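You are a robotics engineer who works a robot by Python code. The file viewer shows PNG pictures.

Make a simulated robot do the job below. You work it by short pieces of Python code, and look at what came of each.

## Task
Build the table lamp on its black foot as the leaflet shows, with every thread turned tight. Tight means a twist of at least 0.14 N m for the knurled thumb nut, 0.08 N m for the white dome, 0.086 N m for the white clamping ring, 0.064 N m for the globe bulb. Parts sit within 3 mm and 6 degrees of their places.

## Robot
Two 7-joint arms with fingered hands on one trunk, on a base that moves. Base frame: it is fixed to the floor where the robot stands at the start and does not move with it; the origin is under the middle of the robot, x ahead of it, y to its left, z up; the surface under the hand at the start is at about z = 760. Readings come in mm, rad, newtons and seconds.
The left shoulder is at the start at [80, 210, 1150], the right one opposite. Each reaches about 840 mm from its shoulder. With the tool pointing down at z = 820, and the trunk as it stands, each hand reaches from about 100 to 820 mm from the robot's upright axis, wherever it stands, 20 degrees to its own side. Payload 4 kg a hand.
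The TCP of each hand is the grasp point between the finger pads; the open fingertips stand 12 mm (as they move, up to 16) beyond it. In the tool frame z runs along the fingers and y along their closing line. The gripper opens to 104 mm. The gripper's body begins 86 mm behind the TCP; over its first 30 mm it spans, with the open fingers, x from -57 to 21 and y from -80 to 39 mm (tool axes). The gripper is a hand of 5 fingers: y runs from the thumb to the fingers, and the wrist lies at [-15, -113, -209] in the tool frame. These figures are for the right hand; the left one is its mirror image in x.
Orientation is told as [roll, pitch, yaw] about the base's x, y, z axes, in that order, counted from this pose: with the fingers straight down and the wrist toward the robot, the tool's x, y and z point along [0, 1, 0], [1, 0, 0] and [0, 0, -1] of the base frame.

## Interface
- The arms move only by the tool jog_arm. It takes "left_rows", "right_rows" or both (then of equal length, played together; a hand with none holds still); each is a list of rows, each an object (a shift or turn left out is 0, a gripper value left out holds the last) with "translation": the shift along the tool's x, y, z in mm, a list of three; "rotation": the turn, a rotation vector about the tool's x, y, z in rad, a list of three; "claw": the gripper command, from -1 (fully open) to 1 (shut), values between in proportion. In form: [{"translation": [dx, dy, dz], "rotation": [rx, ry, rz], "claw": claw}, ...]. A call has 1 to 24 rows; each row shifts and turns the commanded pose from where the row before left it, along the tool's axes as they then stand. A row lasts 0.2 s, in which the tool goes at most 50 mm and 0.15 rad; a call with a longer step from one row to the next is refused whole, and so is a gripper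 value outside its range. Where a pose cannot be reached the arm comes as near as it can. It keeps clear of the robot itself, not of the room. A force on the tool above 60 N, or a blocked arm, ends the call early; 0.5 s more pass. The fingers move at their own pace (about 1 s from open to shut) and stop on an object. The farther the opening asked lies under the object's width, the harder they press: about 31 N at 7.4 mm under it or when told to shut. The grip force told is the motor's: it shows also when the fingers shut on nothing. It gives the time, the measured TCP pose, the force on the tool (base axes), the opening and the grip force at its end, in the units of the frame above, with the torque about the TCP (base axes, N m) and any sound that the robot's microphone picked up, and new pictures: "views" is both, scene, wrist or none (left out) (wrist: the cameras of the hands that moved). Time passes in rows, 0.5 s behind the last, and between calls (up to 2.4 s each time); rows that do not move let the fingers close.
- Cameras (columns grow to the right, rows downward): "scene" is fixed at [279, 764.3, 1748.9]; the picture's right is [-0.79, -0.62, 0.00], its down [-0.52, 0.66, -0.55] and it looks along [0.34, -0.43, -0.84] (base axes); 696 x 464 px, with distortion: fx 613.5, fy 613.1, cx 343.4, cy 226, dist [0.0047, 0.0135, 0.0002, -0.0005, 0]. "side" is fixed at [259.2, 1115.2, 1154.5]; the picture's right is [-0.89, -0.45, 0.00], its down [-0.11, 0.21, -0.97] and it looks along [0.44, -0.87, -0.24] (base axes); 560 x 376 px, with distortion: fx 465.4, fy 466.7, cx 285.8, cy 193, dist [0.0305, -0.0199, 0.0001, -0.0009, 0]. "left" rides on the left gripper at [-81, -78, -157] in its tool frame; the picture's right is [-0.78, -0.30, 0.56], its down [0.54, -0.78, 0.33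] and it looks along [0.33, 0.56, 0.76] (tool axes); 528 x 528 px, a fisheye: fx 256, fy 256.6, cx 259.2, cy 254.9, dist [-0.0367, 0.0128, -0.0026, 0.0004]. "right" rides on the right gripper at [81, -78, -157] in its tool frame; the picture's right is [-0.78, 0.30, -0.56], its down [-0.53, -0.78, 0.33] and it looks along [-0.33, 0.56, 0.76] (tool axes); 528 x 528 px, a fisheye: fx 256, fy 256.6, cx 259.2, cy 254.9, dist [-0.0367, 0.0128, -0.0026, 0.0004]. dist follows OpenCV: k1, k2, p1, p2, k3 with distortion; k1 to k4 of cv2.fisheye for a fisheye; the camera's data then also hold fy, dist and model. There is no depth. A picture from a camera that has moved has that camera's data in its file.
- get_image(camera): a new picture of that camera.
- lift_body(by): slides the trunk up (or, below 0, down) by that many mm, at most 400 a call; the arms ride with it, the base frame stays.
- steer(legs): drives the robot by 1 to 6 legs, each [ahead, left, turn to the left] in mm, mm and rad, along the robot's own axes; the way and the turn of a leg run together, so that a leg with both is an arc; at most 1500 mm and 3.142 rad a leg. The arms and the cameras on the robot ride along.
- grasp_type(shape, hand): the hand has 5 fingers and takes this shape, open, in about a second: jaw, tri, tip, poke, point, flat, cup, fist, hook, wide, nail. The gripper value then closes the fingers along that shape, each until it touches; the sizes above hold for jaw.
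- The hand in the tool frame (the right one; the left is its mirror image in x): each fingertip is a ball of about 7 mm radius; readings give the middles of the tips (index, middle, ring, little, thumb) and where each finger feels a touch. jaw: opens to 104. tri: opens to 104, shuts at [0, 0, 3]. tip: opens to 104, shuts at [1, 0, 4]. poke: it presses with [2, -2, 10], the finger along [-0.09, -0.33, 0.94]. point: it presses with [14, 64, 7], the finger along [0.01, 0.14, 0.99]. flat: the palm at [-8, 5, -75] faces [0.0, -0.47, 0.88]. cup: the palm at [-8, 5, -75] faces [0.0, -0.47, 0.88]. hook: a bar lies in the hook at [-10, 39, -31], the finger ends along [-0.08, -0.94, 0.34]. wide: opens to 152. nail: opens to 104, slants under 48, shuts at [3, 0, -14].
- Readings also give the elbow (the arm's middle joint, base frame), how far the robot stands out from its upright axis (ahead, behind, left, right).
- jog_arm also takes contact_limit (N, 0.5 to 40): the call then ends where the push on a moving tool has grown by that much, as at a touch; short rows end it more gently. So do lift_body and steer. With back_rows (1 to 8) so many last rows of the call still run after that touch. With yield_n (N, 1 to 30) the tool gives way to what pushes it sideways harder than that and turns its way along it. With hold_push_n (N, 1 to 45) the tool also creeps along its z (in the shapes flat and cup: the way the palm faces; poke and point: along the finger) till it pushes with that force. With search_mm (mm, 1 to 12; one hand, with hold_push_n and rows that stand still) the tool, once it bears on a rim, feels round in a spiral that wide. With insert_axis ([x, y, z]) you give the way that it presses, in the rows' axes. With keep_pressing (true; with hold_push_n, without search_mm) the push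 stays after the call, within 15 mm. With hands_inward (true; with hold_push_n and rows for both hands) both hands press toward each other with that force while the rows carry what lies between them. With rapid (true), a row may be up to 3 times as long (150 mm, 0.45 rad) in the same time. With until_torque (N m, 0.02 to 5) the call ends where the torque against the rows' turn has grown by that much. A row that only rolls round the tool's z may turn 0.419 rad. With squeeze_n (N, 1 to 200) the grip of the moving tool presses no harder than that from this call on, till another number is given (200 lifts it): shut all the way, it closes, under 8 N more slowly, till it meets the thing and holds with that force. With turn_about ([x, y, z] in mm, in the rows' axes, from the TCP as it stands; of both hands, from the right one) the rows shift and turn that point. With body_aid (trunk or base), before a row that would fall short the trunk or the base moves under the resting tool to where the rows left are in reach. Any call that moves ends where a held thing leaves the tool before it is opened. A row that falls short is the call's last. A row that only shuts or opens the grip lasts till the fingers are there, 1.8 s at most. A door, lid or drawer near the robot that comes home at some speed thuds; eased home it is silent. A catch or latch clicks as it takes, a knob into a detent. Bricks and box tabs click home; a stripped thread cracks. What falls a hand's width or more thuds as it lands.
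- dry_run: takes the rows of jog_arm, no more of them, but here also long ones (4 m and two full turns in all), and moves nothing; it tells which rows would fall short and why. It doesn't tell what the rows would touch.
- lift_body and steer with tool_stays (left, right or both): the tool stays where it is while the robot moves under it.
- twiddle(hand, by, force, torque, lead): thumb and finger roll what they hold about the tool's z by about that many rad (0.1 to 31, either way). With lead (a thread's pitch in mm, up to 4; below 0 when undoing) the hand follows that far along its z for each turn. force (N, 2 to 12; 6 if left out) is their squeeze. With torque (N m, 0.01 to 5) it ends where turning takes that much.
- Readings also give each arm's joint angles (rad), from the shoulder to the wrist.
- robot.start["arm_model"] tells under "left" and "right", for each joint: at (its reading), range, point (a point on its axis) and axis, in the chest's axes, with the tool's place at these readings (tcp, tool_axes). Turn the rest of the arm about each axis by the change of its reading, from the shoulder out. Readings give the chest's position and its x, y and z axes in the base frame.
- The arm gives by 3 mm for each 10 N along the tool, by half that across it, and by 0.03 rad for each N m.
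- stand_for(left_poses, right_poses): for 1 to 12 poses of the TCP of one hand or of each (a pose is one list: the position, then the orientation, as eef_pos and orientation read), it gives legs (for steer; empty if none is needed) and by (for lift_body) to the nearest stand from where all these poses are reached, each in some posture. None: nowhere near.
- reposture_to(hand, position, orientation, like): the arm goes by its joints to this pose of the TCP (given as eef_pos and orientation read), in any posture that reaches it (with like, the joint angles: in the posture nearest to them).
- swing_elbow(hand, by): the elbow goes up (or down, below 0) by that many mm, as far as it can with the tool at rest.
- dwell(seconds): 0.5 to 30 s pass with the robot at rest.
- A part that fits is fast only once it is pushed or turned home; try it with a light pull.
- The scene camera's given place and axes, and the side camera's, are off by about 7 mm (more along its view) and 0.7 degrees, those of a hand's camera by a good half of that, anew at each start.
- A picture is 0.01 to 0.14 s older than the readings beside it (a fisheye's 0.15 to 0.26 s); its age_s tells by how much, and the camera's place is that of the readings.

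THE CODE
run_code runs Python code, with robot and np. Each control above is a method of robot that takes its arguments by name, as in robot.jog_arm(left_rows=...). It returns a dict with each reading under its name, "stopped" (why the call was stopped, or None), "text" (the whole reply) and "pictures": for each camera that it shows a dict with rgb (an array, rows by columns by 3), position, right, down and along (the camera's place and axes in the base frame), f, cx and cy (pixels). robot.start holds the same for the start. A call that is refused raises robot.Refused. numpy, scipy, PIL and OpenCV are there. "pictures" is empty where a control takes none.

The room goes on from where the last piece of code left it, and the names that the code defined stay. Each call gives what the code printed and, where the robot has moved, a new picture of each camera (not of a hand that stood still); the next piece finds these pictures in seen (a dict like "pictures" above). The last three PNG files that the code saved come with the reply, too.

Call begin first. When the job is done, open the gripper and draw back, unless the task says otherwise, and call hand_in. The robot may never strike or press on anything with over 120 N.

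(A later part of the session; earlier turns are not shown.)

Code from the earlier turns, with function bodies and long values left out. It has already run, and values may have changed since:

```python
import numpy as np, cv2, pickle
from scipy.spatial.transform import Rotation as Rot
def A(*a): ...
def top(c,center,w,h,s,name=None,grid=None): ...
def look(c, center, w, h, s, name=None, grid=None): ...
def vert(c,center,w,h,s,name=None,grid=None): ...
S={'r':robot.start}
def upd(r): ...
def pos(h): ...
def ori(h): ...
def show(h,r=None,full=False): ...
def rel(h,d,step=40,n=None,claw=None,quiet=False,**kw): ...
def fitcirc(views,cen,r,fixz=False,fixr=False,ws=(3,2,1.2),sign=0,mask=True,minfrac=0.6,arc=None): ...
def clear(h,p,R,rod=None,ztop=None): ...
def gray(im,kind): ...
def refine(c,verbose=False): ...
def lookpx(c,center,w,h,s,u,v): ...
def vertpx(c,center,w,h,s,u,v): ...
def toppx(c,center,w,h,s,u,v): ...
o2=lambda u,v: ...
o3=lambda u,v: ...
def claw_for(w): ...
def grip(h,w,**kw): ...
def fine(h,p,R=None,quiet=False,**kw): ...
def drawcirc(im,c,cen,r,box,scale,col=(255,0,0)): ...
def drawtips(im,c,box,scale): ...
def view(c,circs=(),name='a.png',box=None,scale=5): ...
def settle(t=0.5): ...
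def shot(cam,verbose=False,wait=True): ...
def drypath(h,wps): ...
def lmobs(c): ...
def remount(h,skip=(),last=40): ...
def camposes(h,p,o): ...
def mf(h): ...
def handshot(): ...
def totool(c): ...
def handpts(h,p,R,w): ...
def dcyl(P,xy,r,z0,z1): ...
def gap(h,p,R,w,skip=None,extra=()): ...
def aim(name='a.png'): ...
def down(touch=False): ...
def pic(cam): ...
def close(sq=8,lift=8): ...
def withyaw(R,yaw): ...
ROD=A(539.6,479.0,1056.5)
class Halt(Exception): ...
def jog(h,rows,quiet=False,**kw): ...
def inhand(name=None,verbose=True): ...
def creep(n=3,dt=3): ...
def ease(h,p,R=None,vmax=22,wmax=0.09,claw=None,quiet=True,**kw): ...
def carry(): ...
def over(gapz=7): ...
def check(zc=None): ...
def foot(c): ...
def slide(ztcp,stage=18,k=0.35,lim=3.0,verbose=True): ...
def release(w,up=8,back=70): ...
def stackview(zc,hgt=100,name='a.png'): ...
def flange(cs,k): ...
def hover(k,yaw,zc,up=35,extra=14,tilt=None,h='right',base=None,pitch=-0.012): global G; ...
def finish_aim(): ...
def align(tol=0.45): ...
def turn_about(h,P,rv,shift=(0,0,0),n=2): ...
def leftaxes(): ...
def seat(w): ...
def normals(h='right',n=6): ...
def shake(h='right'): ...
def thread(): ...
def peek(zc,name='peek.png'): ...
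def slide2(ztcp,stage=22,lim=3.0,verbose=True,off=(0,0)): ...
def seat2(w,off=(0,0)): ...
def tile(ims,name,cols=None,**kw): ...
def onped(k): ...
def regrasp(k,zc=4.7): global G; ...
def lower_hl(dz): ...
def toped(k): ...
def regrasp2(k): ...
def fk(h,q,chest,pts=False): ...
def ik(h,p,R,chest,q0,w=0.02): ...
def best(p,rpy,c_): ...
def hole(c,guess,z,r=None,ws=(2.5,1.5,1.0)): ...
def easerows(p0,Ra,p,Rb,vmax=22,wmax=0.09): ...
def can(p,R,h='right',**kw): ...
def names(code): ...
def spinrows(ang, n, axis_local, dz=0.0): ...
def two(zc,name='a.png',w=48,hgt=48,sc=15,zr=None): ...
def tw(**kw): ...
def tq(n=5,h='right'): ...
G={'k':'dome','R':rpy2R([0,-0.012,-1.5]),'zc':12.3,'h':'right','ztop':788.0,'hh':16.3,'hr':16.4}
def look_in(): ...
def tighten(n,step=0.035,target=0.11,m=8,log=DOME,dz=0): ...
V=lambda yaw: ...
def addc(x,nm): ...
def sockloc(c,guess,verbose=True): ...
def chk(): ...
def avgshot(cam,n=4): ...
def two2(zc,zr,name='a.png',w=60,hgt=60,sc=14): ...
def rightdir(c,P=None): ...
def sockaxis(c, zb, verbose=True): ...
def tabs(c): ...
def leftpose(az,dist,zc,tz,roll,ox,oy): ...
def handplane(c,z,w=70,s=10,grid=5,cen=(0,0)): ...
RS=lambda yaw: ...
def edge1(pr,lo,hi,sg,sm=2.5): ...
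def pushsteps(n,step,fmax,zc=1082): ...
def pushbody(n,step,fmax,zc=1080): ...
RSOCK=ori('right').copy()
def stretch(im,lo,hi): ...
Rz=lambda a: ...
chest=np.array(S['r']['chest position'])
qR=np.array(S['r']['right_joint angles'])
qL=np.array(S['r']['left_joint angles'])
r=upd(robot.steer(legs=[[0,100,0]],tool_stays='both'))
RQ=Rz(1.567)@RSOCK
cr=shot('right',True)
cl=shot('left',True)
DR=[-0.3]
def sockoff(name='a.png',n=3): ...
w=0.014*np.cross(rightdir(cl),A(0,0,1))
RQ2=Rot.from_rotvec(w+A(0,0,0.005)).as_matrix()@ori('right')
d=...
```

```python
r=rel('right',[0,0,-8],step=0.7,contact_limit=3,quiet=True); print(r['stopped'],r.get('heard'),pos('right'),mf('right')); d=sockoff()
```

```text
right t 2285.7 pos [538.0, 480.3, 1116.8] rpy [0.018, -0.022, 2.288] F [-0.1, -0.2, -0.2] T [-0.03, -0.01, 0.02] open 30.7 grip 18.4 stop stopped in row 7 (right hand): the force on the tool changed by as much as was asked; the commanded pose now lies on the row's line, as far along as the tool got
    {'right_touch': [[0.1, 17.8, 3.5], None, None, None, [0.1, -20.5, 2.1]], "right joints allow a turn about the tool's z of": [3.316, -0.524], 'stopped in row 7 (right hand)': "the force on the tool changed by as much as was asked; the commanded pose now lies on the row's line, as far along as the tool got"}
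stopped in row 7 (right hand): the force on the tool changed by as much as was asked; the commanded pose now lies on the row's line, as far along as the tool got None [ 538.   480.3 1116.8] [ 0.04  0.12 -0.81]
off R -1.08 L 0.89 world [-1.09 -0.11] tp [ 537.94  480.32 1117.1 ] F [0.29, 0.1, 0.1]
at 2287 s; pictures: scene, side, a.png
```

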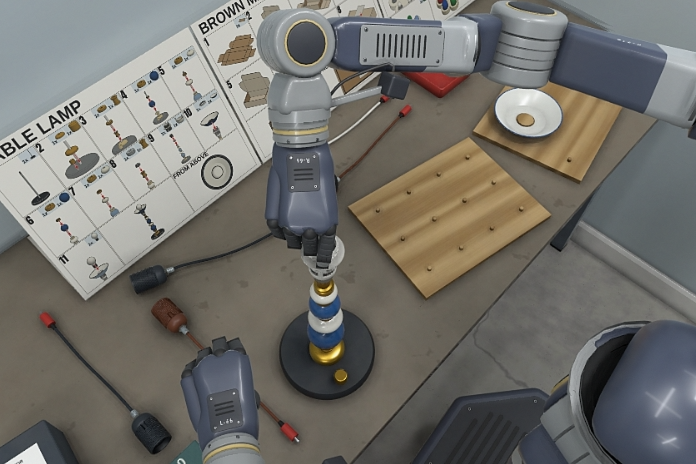

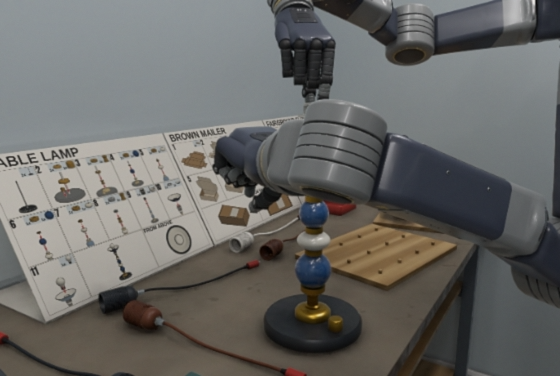

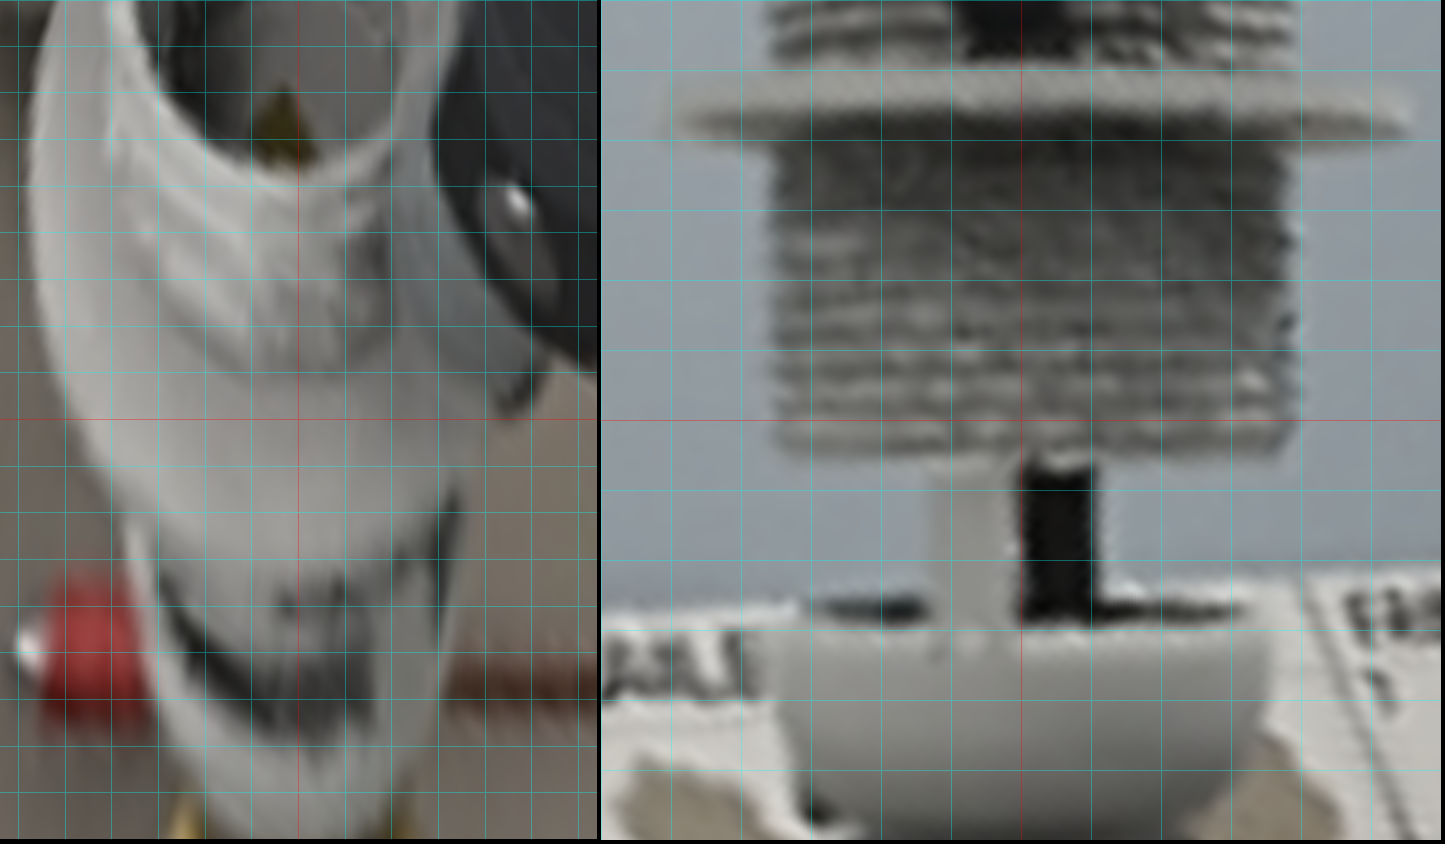

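```python
def slide(dxy,push=2,n=4,hold=2):
    R=ori('right'); rows=[{'translation':(R.T@A(dxy[0]/n,dxy[1]/n,0)).tolist()} for i in range(n)]+[{}]*hold
    r=upd(robot.jog_arm(right_rows=rows,hold_push_n=push)); print('slide',np.round(dxy,2),pos('right'),r['right_ft_force'] if 'right_ft_force' in r else '',r['stopped'],r.get('heard')); return r
for i in range(5):
    r=slide(-0.6*d); d=sockoff('a.png',2)
    if pos('right')[2]<1115.5 or np.linalg.norm(d)<0.25: break
```

```text
slide [0.65 0.07] [ 537.8  480.9 1114.8] [0.3, -1.4, 1.9] None None
off R -0.07 L 0.18 world [-0.08 -0.18] tp [ 538.93  481.09 1115.92] F [0.28, -0.57, 1.32]
at 2290 s; pictures: scene, side, a.png
```

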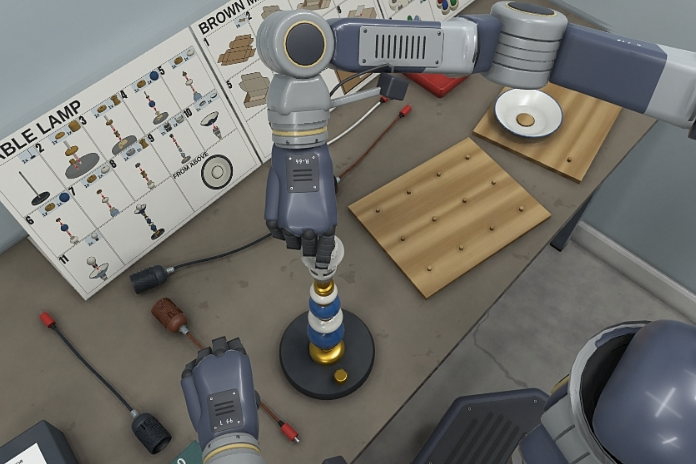

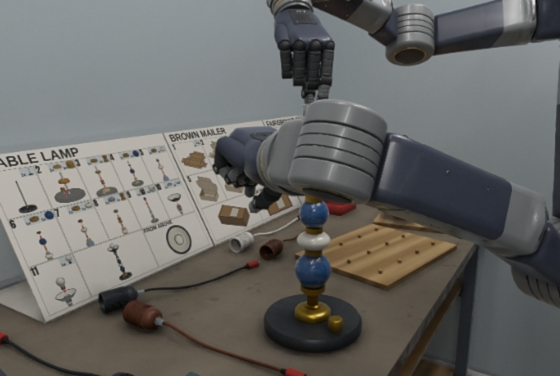

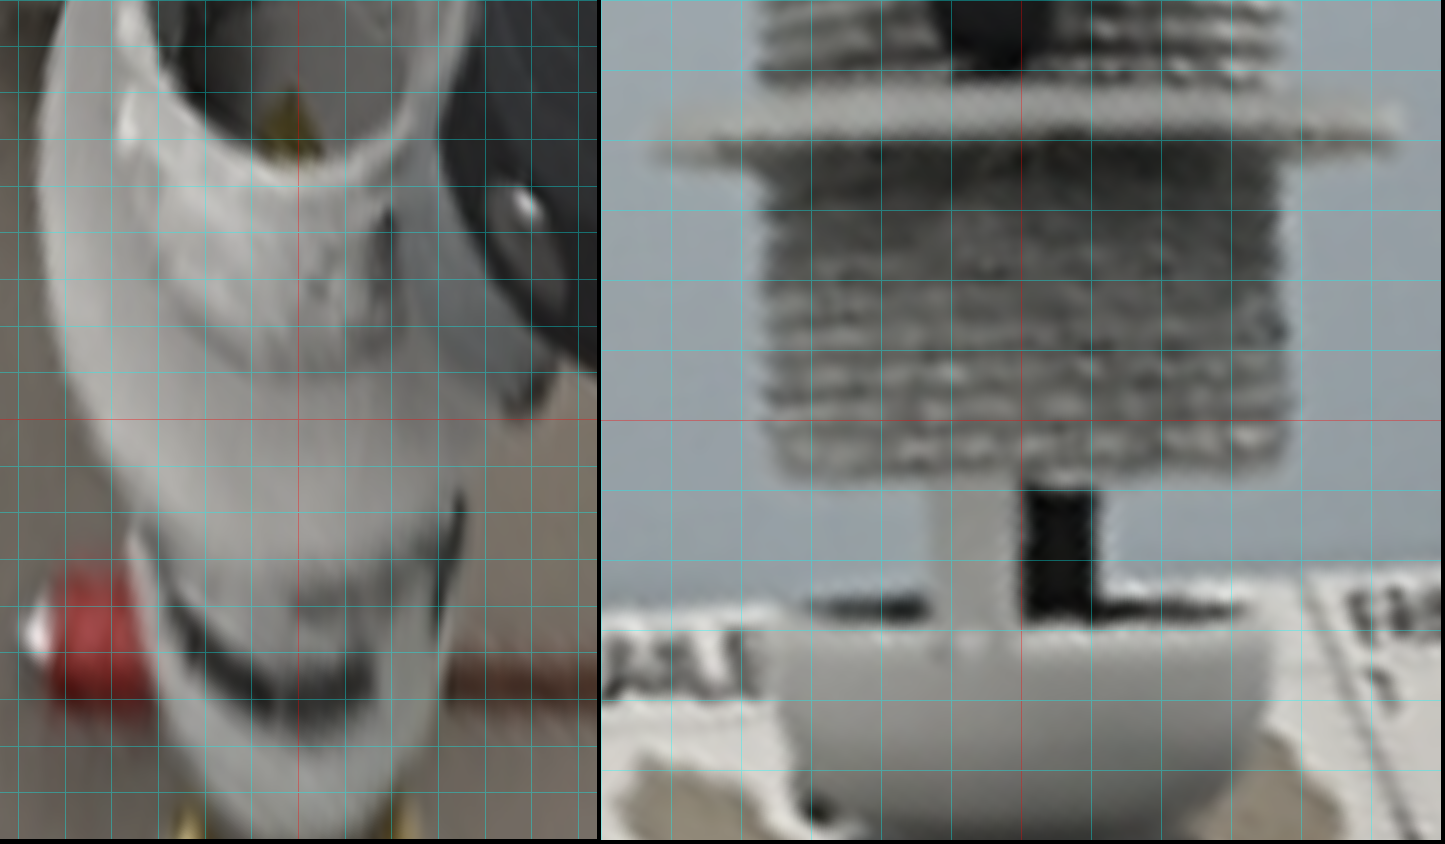

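```python
pushsteps(6,1.2,10,zc=1078)
```

```text
[ 537.7  480.4 1114.1] F [ 0.18 -0.14  2.94] T [-0.014 -0.012  0.008] None [[-0.1, 18.1, 4.1], None, None, None, [0.2, -19.4, 1.9]]
[ 538.5  480.8 1113.8] F [ 0.29 -0.52  4.47] T [-0.009 -0.012  0.003] None [[-0.4, 18.1, 3.0], None, None, None, [0.2, -20.5, 2.1]]
[ 538.5  480.9 1113.4] F [ 0.84 -0.72  5.82] T [-0.024 -0.037 -0.002] None [[0.4, 18.0, 4.6], None, None, None, [-0.4, -19.8, 1.2]]
[ 537.8  480.6 1111.9] F [ 0.8  -0.95  6.14] T [-0.039 -0.012  0.012] None [[-0.2, 17.8, 3.2], None, None, None, [0.5, -19.4, 1.4]]
[ 538.2  480.9 1111.5] F [ 1.  -0.7  7.1] T [-0.079 -0.027  0.008] None [[-0.1, 18.3, 3.6], None, None, None, [0.0, -19.9, 1.8]]
[ 537.6  480.2 1111.4] F [ 1.39 -1.    9.08] T [-0.044 -0.037 -0.012] None [[-0.7, 17.6, 4.5], None, None, None, [-0.2, -19.6, 2.0]]
at 2298 s; pictures: scene, right, side, a.png
```

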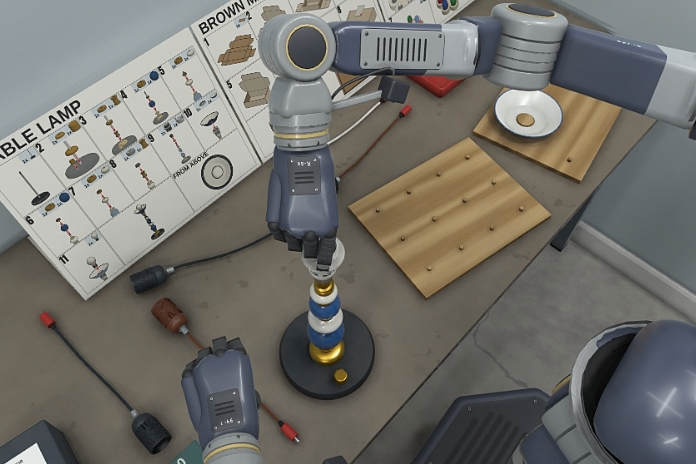

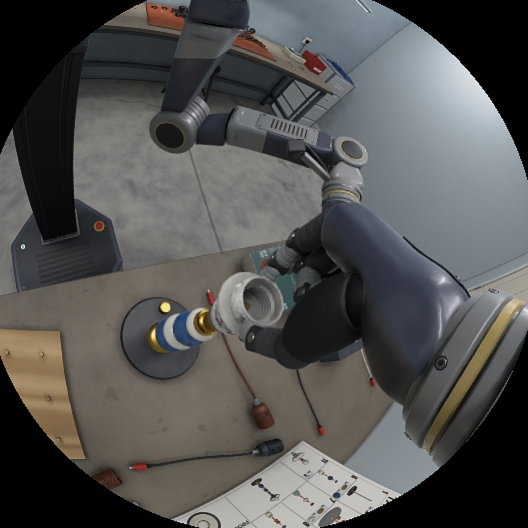

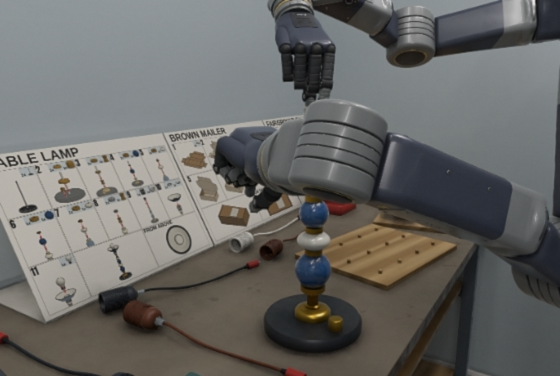

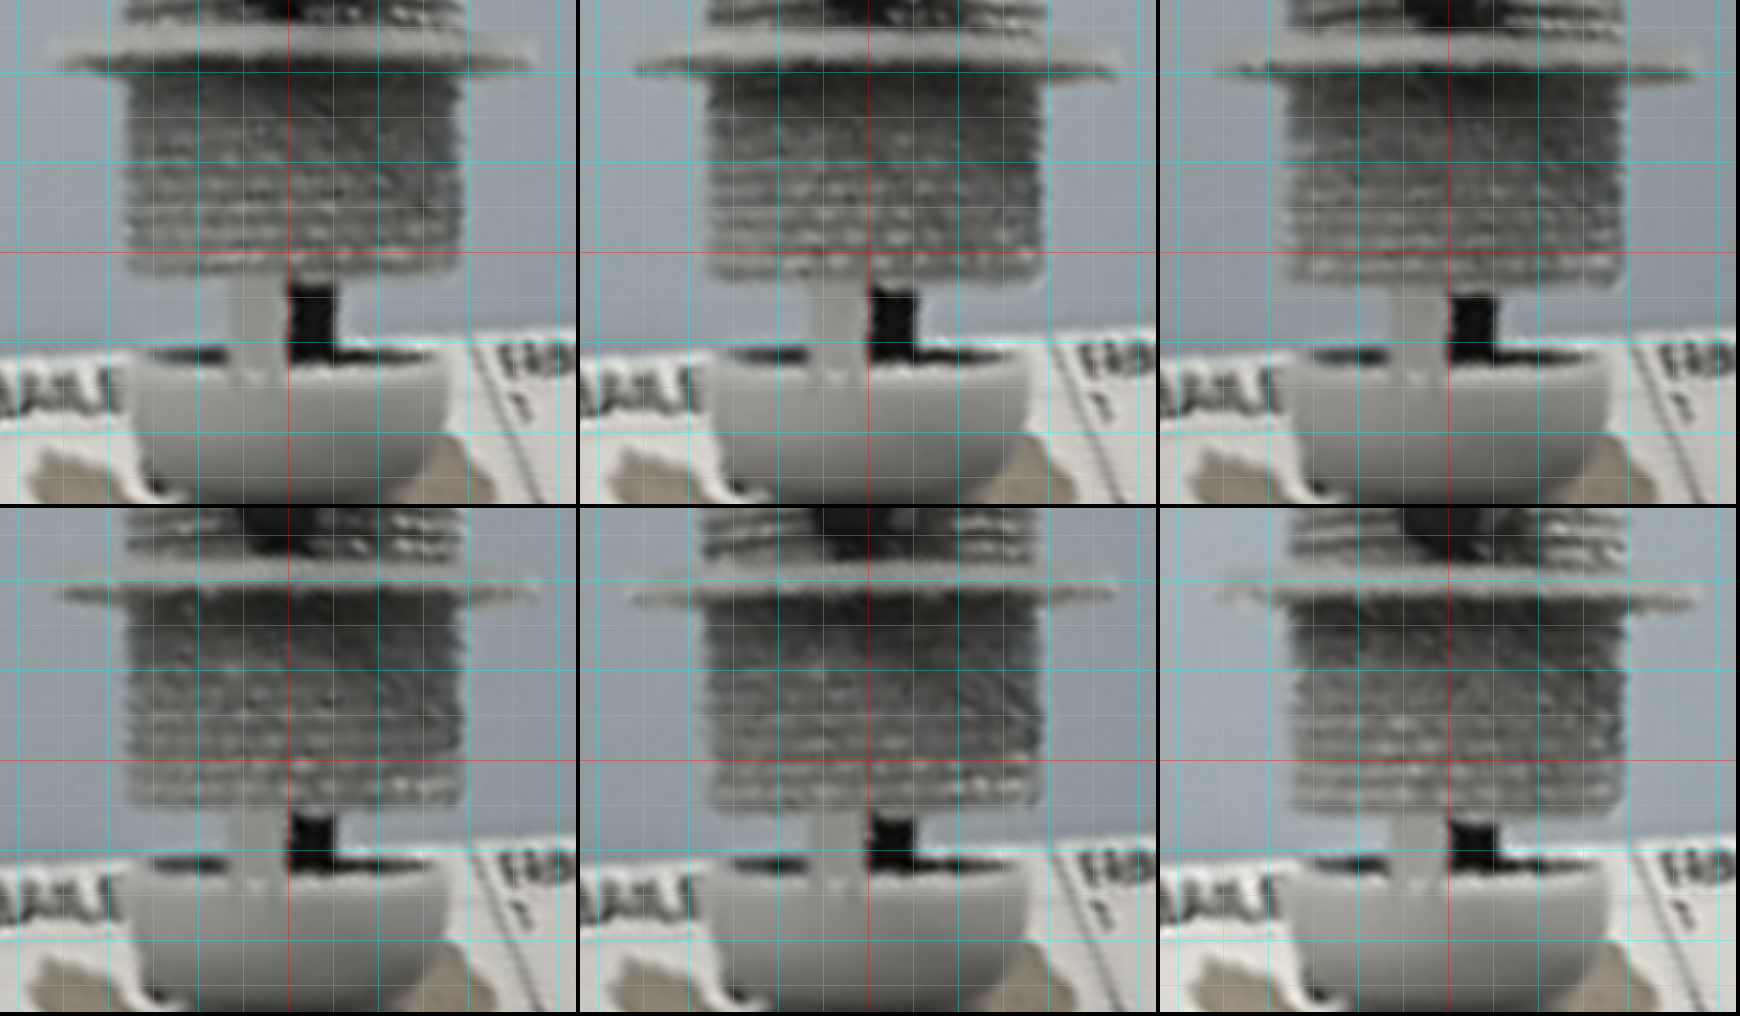

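```python
rel('right',[0.6,-0.4,0],n=1,quiet=True); print(mf('right'))
pushsteps(10,1.3,24,zc=1076)
```

```text
[ 1.28 -1.01  8.21]
[ 538.9  479.7 1109.9] F [ 0.5  -0.09  9.2 ] T [-0.019 -0.012  0.008] None [[0.1, 18.8, 4.5], None, None, None, [0.2, -20.4, 1.4]]
[ 538.6  480.6 1110.7] F [ 0.48 -0.48 11.06] T [-0.034 -0.037  0.008] None [[0.2, 18.5, 4.2], None, None, None, [-0.2, -20.3, 1.5]]
[ 538.8  480.7 1110.3] F [ 0.82 -0.46 12.72] T [-0.044 -0.032  0.008] None [[1.2, 18.4, 3.6], None, None, None, [0.5, -19.7, 3.6]]
[ 538.9  481.7 1109.5] F [ 0.54 -0.46 14.14] T [-0.024  0.003  0.003] None [[0.2, 17.9, 4.3], None, None, None, [0.3, -20.1, 2.9]]
[ 538.4  481.5 1109. ] F [ 1.4  -1.49 16.74] T [-0.064 -0.037 -0.002] None [[-0.1, 18.0, 3.9], None, None, None, [0.0, -21.4, 3.1]]
[ 537.2  480.5 1107.9] F [ 1.64 -1.56 18.19] T [-0.069 -0.057  0.008] None [[-0.2, 16.7, 4.1], None, None, None, [-0.2, -22.5, 4.2]]
[ 537.8  479.4 1107.3] F [ 1.04 -0.9  17.82] T [-0.024 -0.037  0.012] None [[-0.5, 16.0, 4.4], None, None, None, [-0.2, -20.8, 2.7]]
right t 2309.4 pos [538.7, 481.1, 1105.7] rpy [0.014, -0.025, 2.29] F [0.6, -2.0, 14.5] T [-0.05, -0.05, 0.0] open 31.8 grip 18.0 stop None
    {'right_touch': [[0.3, 16.9, 3.3], None, None, None, [-0.4, -20.7, 3.1]], "right joints allow a turn about the tool's z of": [3.491, -0.524], 'heard': 'snap'}
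[ 538.7  481.1 1105.4] F [ 1.15 -1.16 14.8 ] T [-0.049 -0.037  0.008] snap [[0.2, 17.5, 3.7], None, None, None, [-0.1, -20.3, 2.8]]
at 2310 s; pictures: scene, right, side, a.png
```

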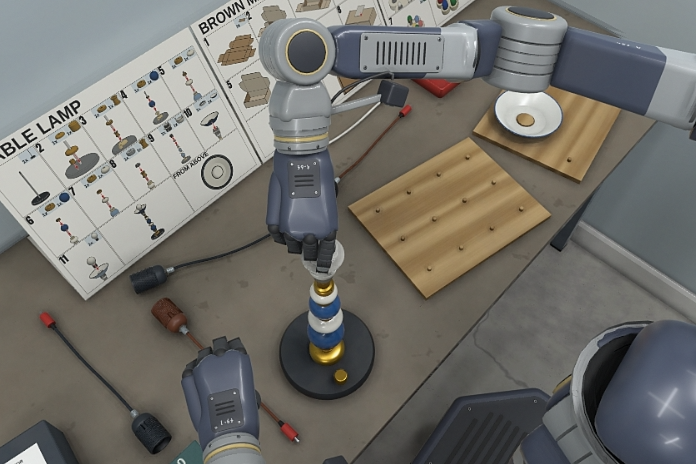

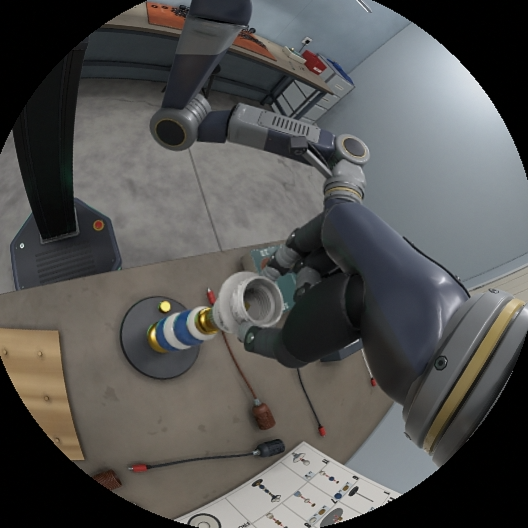

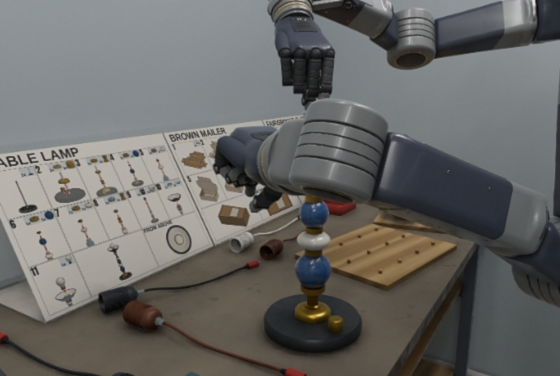

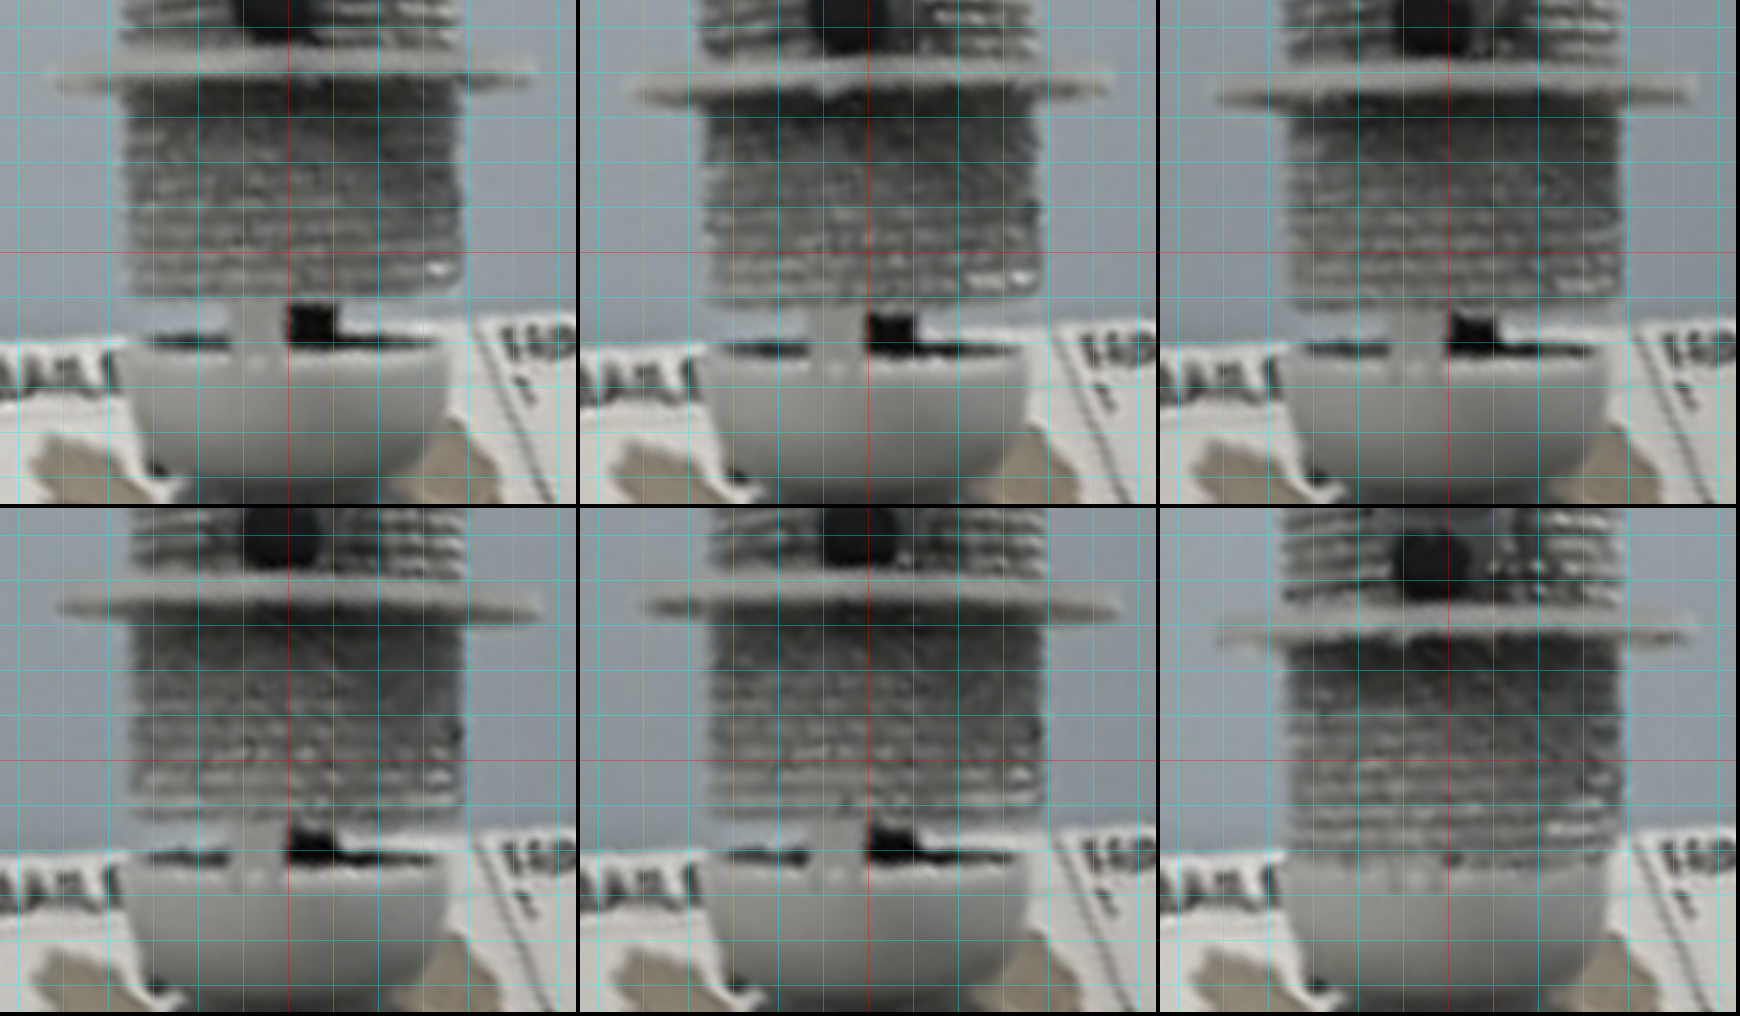

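```python
rel('right',[0,0,8],n=6,quiet=True); F=mf('right'); print(pos('right'),F)
for i in range(5):
    rel('right',[0,0,1.0],n=1,quiet=True); F=mf('right'); print(pos('right'),F)
    if F[2]<-2.5: break
l=shot('left'); i1=vert(l,[ROD[0],ROD[1],1078],70,80,11,grid=5)
rel('right',[0,0,F[2]*0.5],n=2,quiet=True); print(mf('right'))
grip('right',56); rel('right',[0,0,30],step=5,quiet=True)
l=avgshot('left'); i2=vert(l,[ROD[0],ROD[1],1078],70,80,11,grid=5); c=shot('right'); print('foot',foot(c))
tile([i1,i2],'a.png');
```

```text
[ 539.3  480.6 1105.1] [ 0.52 -0.83  2.4 ]
[ 539.4  480.5 1105.5] [0.52 0.   0.96]
[ 539.3  480.5 1105.6] [ 0.56 -0.06 -1.32]
[ 538.2  481.3 1107.1] [ 0.48 -0.23 -3.  ]
[-0.38  1.52  1.52]
right t 2319.4 pos [539.3, 480.5, 1106.0] rpy [0.017, -0.023, 2.289] F [0.5, -0.3, 0.2] T [-0.01, -0.02, -0.02] open 57.2 grip 0.1 stop None
    {'left_mean force': [0.05, -0.06, 0.05], 'right_mean force': [-0.22, 0.54, 0.69], "right joints allow a turn about the tool's z of": [3.316, -0.524]}
foot (array([538.76 , 479.034, 778.5  ,  79.545]), np.float64(0.32513312424090657))
at 2322 s; pictures: scene, right, side, a.png
```

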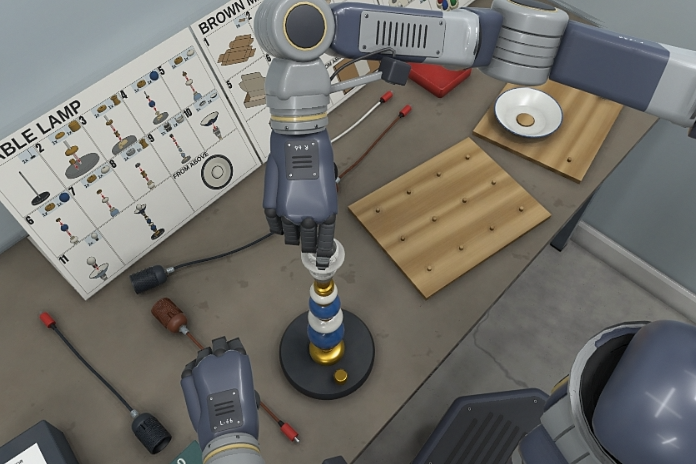

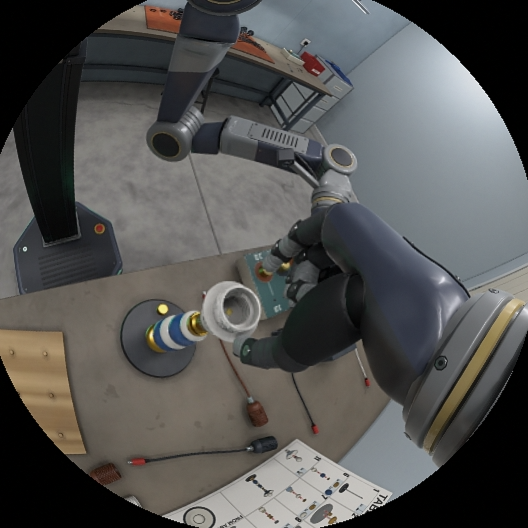

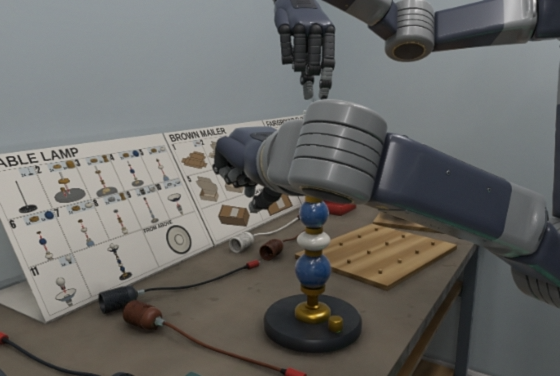

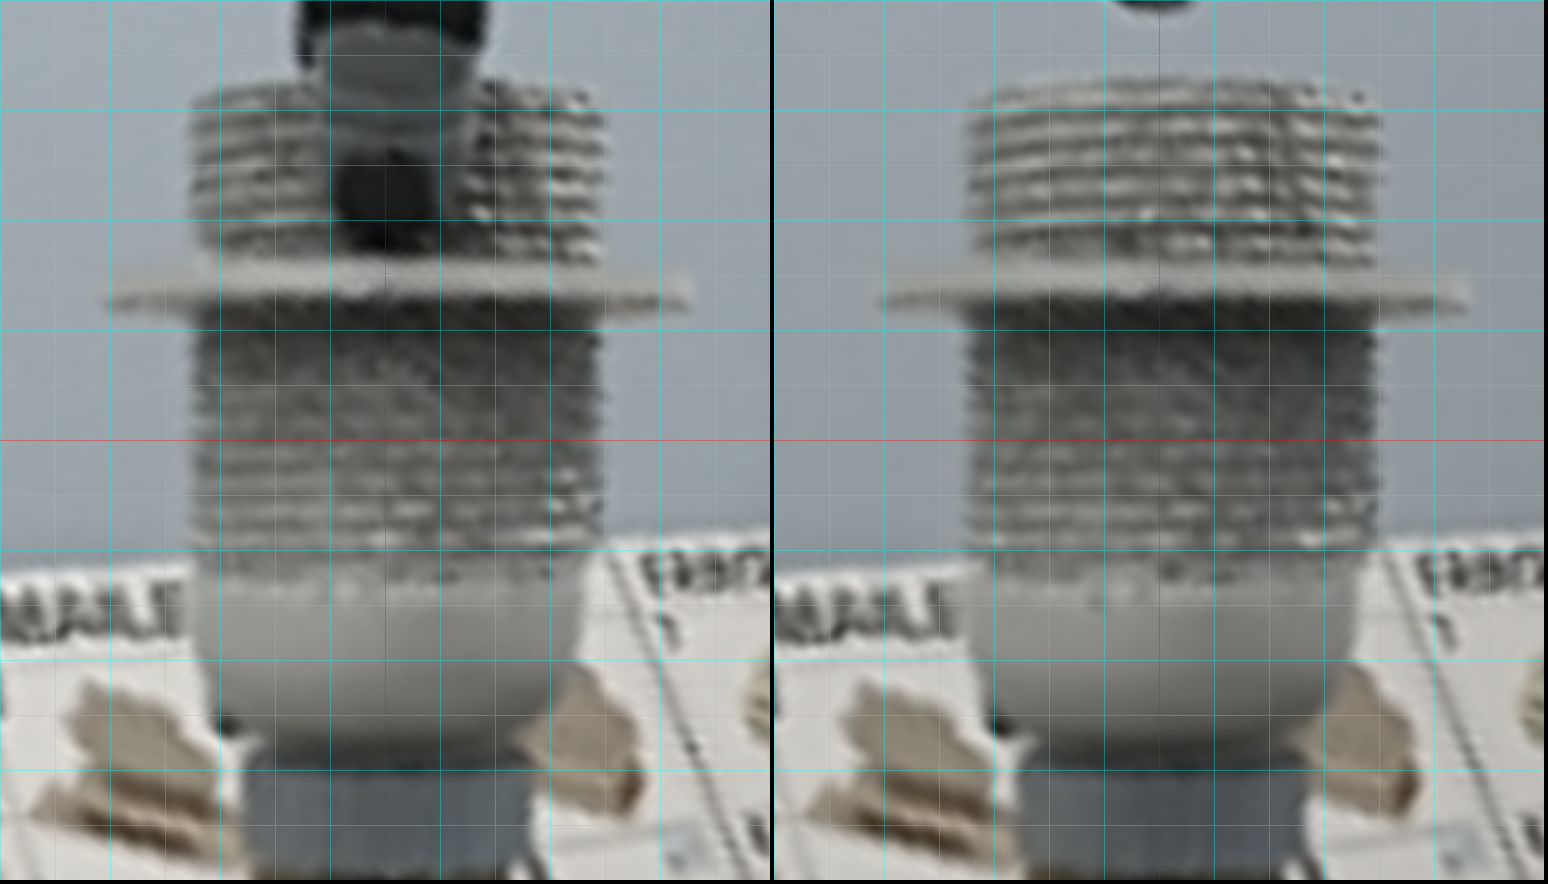

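```python
SV=[shot('right')]
ease('right',[540,479,1160],V(1.5),wmax=0.1); SV.append(shot('right'))
ease('right',[540,479,1160],V(0.75),wmax=0.1); SV.append(shot('right'))
ease('right',[540,479,1160],V(0.0),wmax=0.1); SV.append(shot('right'))
xf,n,e=fitcirc(SV,[539,478,1091.5],27.4,ws=(3,2,1.2),minfrac=0.3); print('flange',xf,n,e)
xr,n,e=fitcirc(SV,[539,478,1109],17.5,ws=(2,1.5,1.2),minfrac=0.3); print('rim',xr,n,e)
tile([top(c,[539.6,479,1109],70,70,7,grid=5) for c in SV]+[top(c,[539.6,479,1091.5],70,70,7,grid=5) for c in SV],'a.png',cols=4);
```

```text
flange [ 537.972  477.665 1093.904   26.674] 4 0.29556020691553897
rim [ 537.823  477.651 1110.243   16.082] 4 0.2498374654173503
at 2333 s; pictures: scene, right, side, a.png
```

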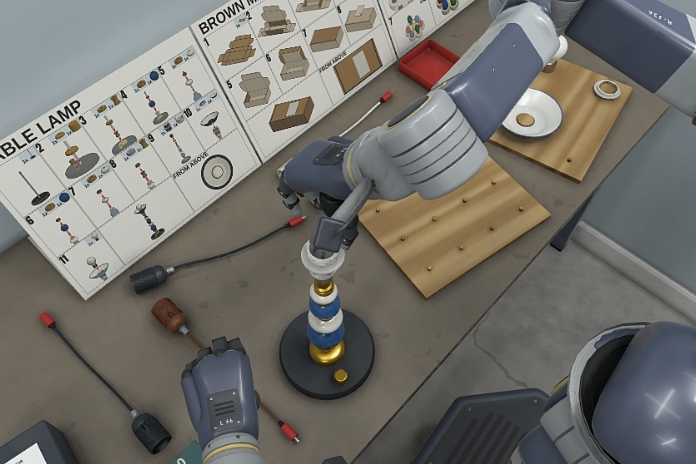

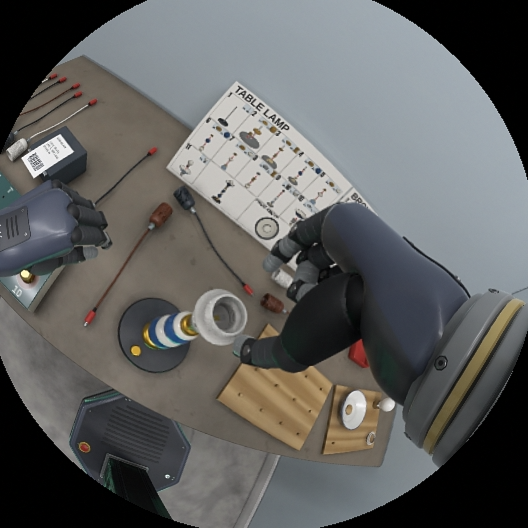

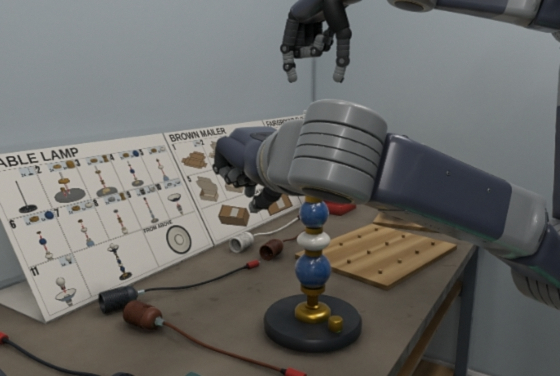

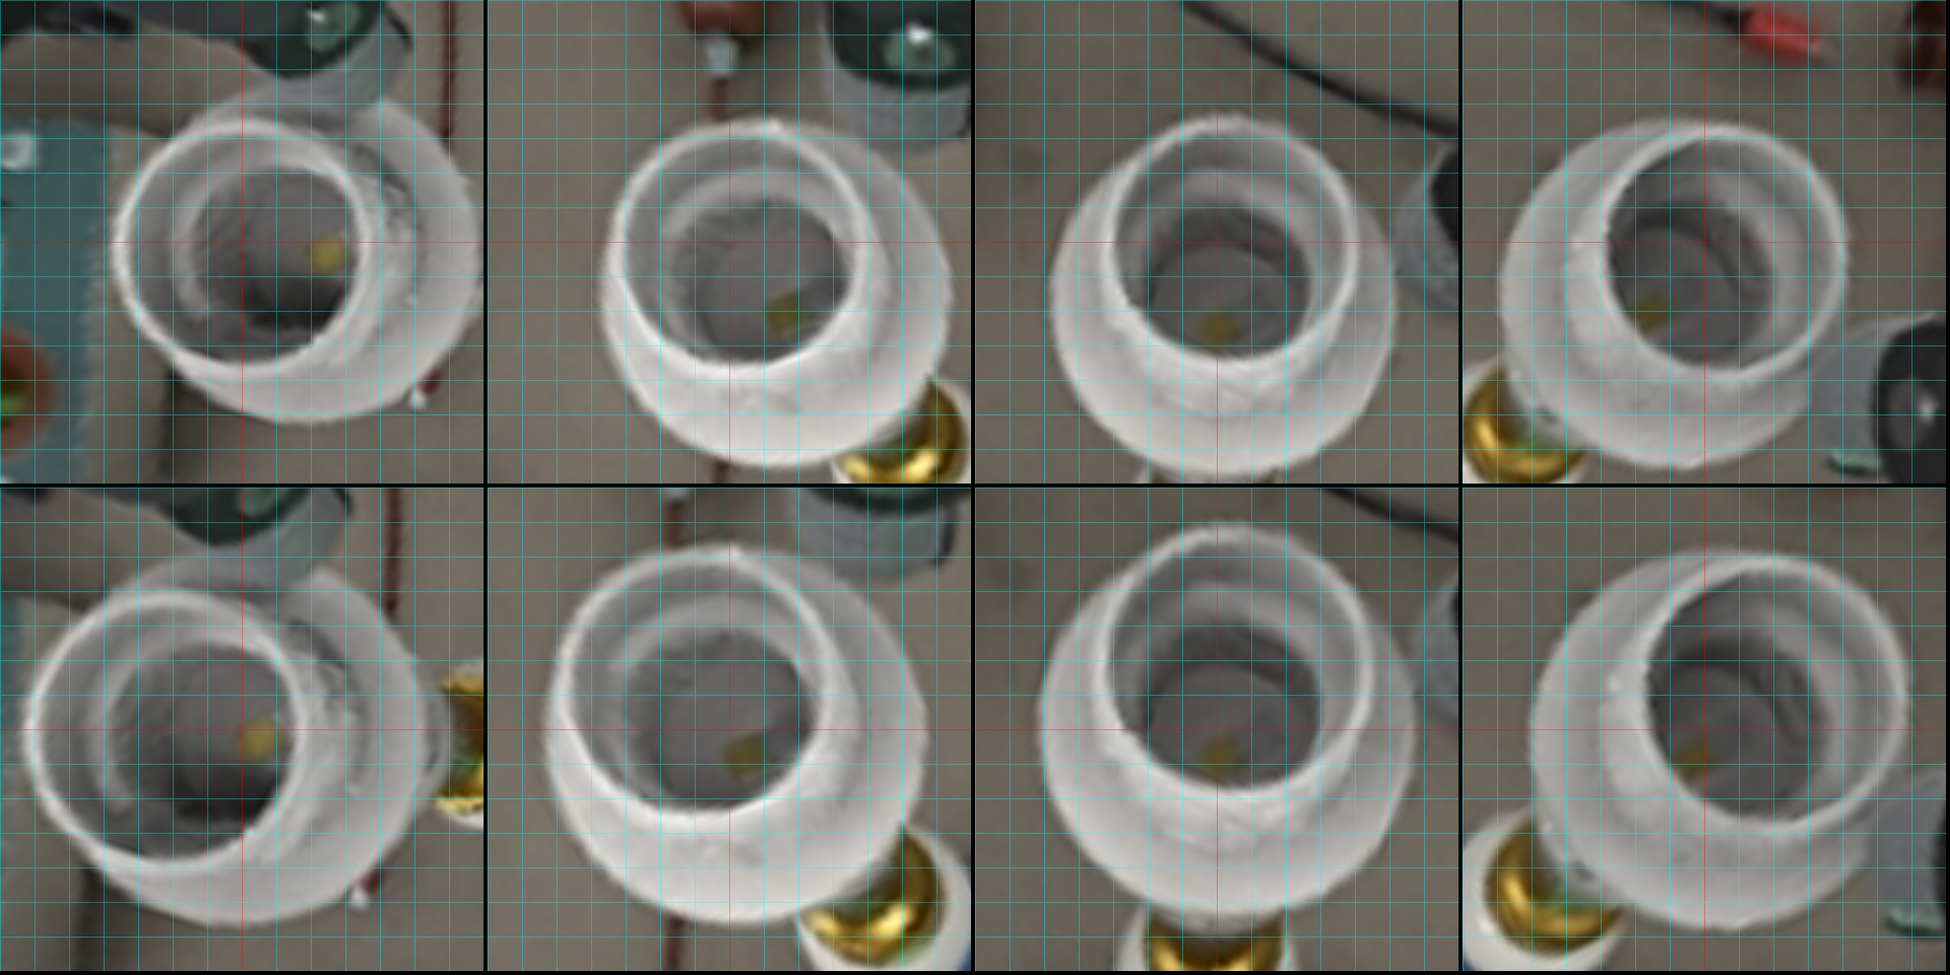

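```python
SOCK=A(538.3,477.8,1109.5); LEFTON={'ring','bulb'}
ease('right',[560,340,1160],V(0.0),vmax=35)
ease('right',[580,60,1000],V(-0.3),vmax=45,wmax=0.14)
SHV=[]
for p,yaw in (([560,-130,900],-0.3),([560,-250,900],-0.6),([520,-240,880],-1.2),([500,-170,880],-1.6)):
    try: ease('right',p,V(yaw),vmax=35,wmax=0.12); SHV.append(shot('right',True)); print(SHV[-1]['position'])
    except Halt as e: print(e)
tile([look(c,[539,-184,790],170,170,5.5) for c in SHV],'a.png',cols=2);
```

```text
refine n 85 table 2 e [-1.142 -0.18  -0.422 -0.046  0.826  0.076] sd [0.17  0.225 0.454]
[ 508.86   -30.307 1049.564]
refine n 64 table 1 e [-0.678  0.632  0.019 -1.271  1.811 -1.121] sd [0.18  0.246 0.432]
[ 540.754 -141.411 1050.463]
refine n 22 table 1 e [-0.516 -0.189 -0.036 -1.617  0.259 -0.326] sd [0.228 0.318 0.559]
[ 568.025 -134.055 1028.639]
refine n 6 table 2 e [0.442 0.216 1.081 2.081 1.316 1.988] sd [0.289 0.21  0.251]
[ 583.183  -93.187 1030.081]
at 2348 s; pictures: scene, right, side, a.png
```

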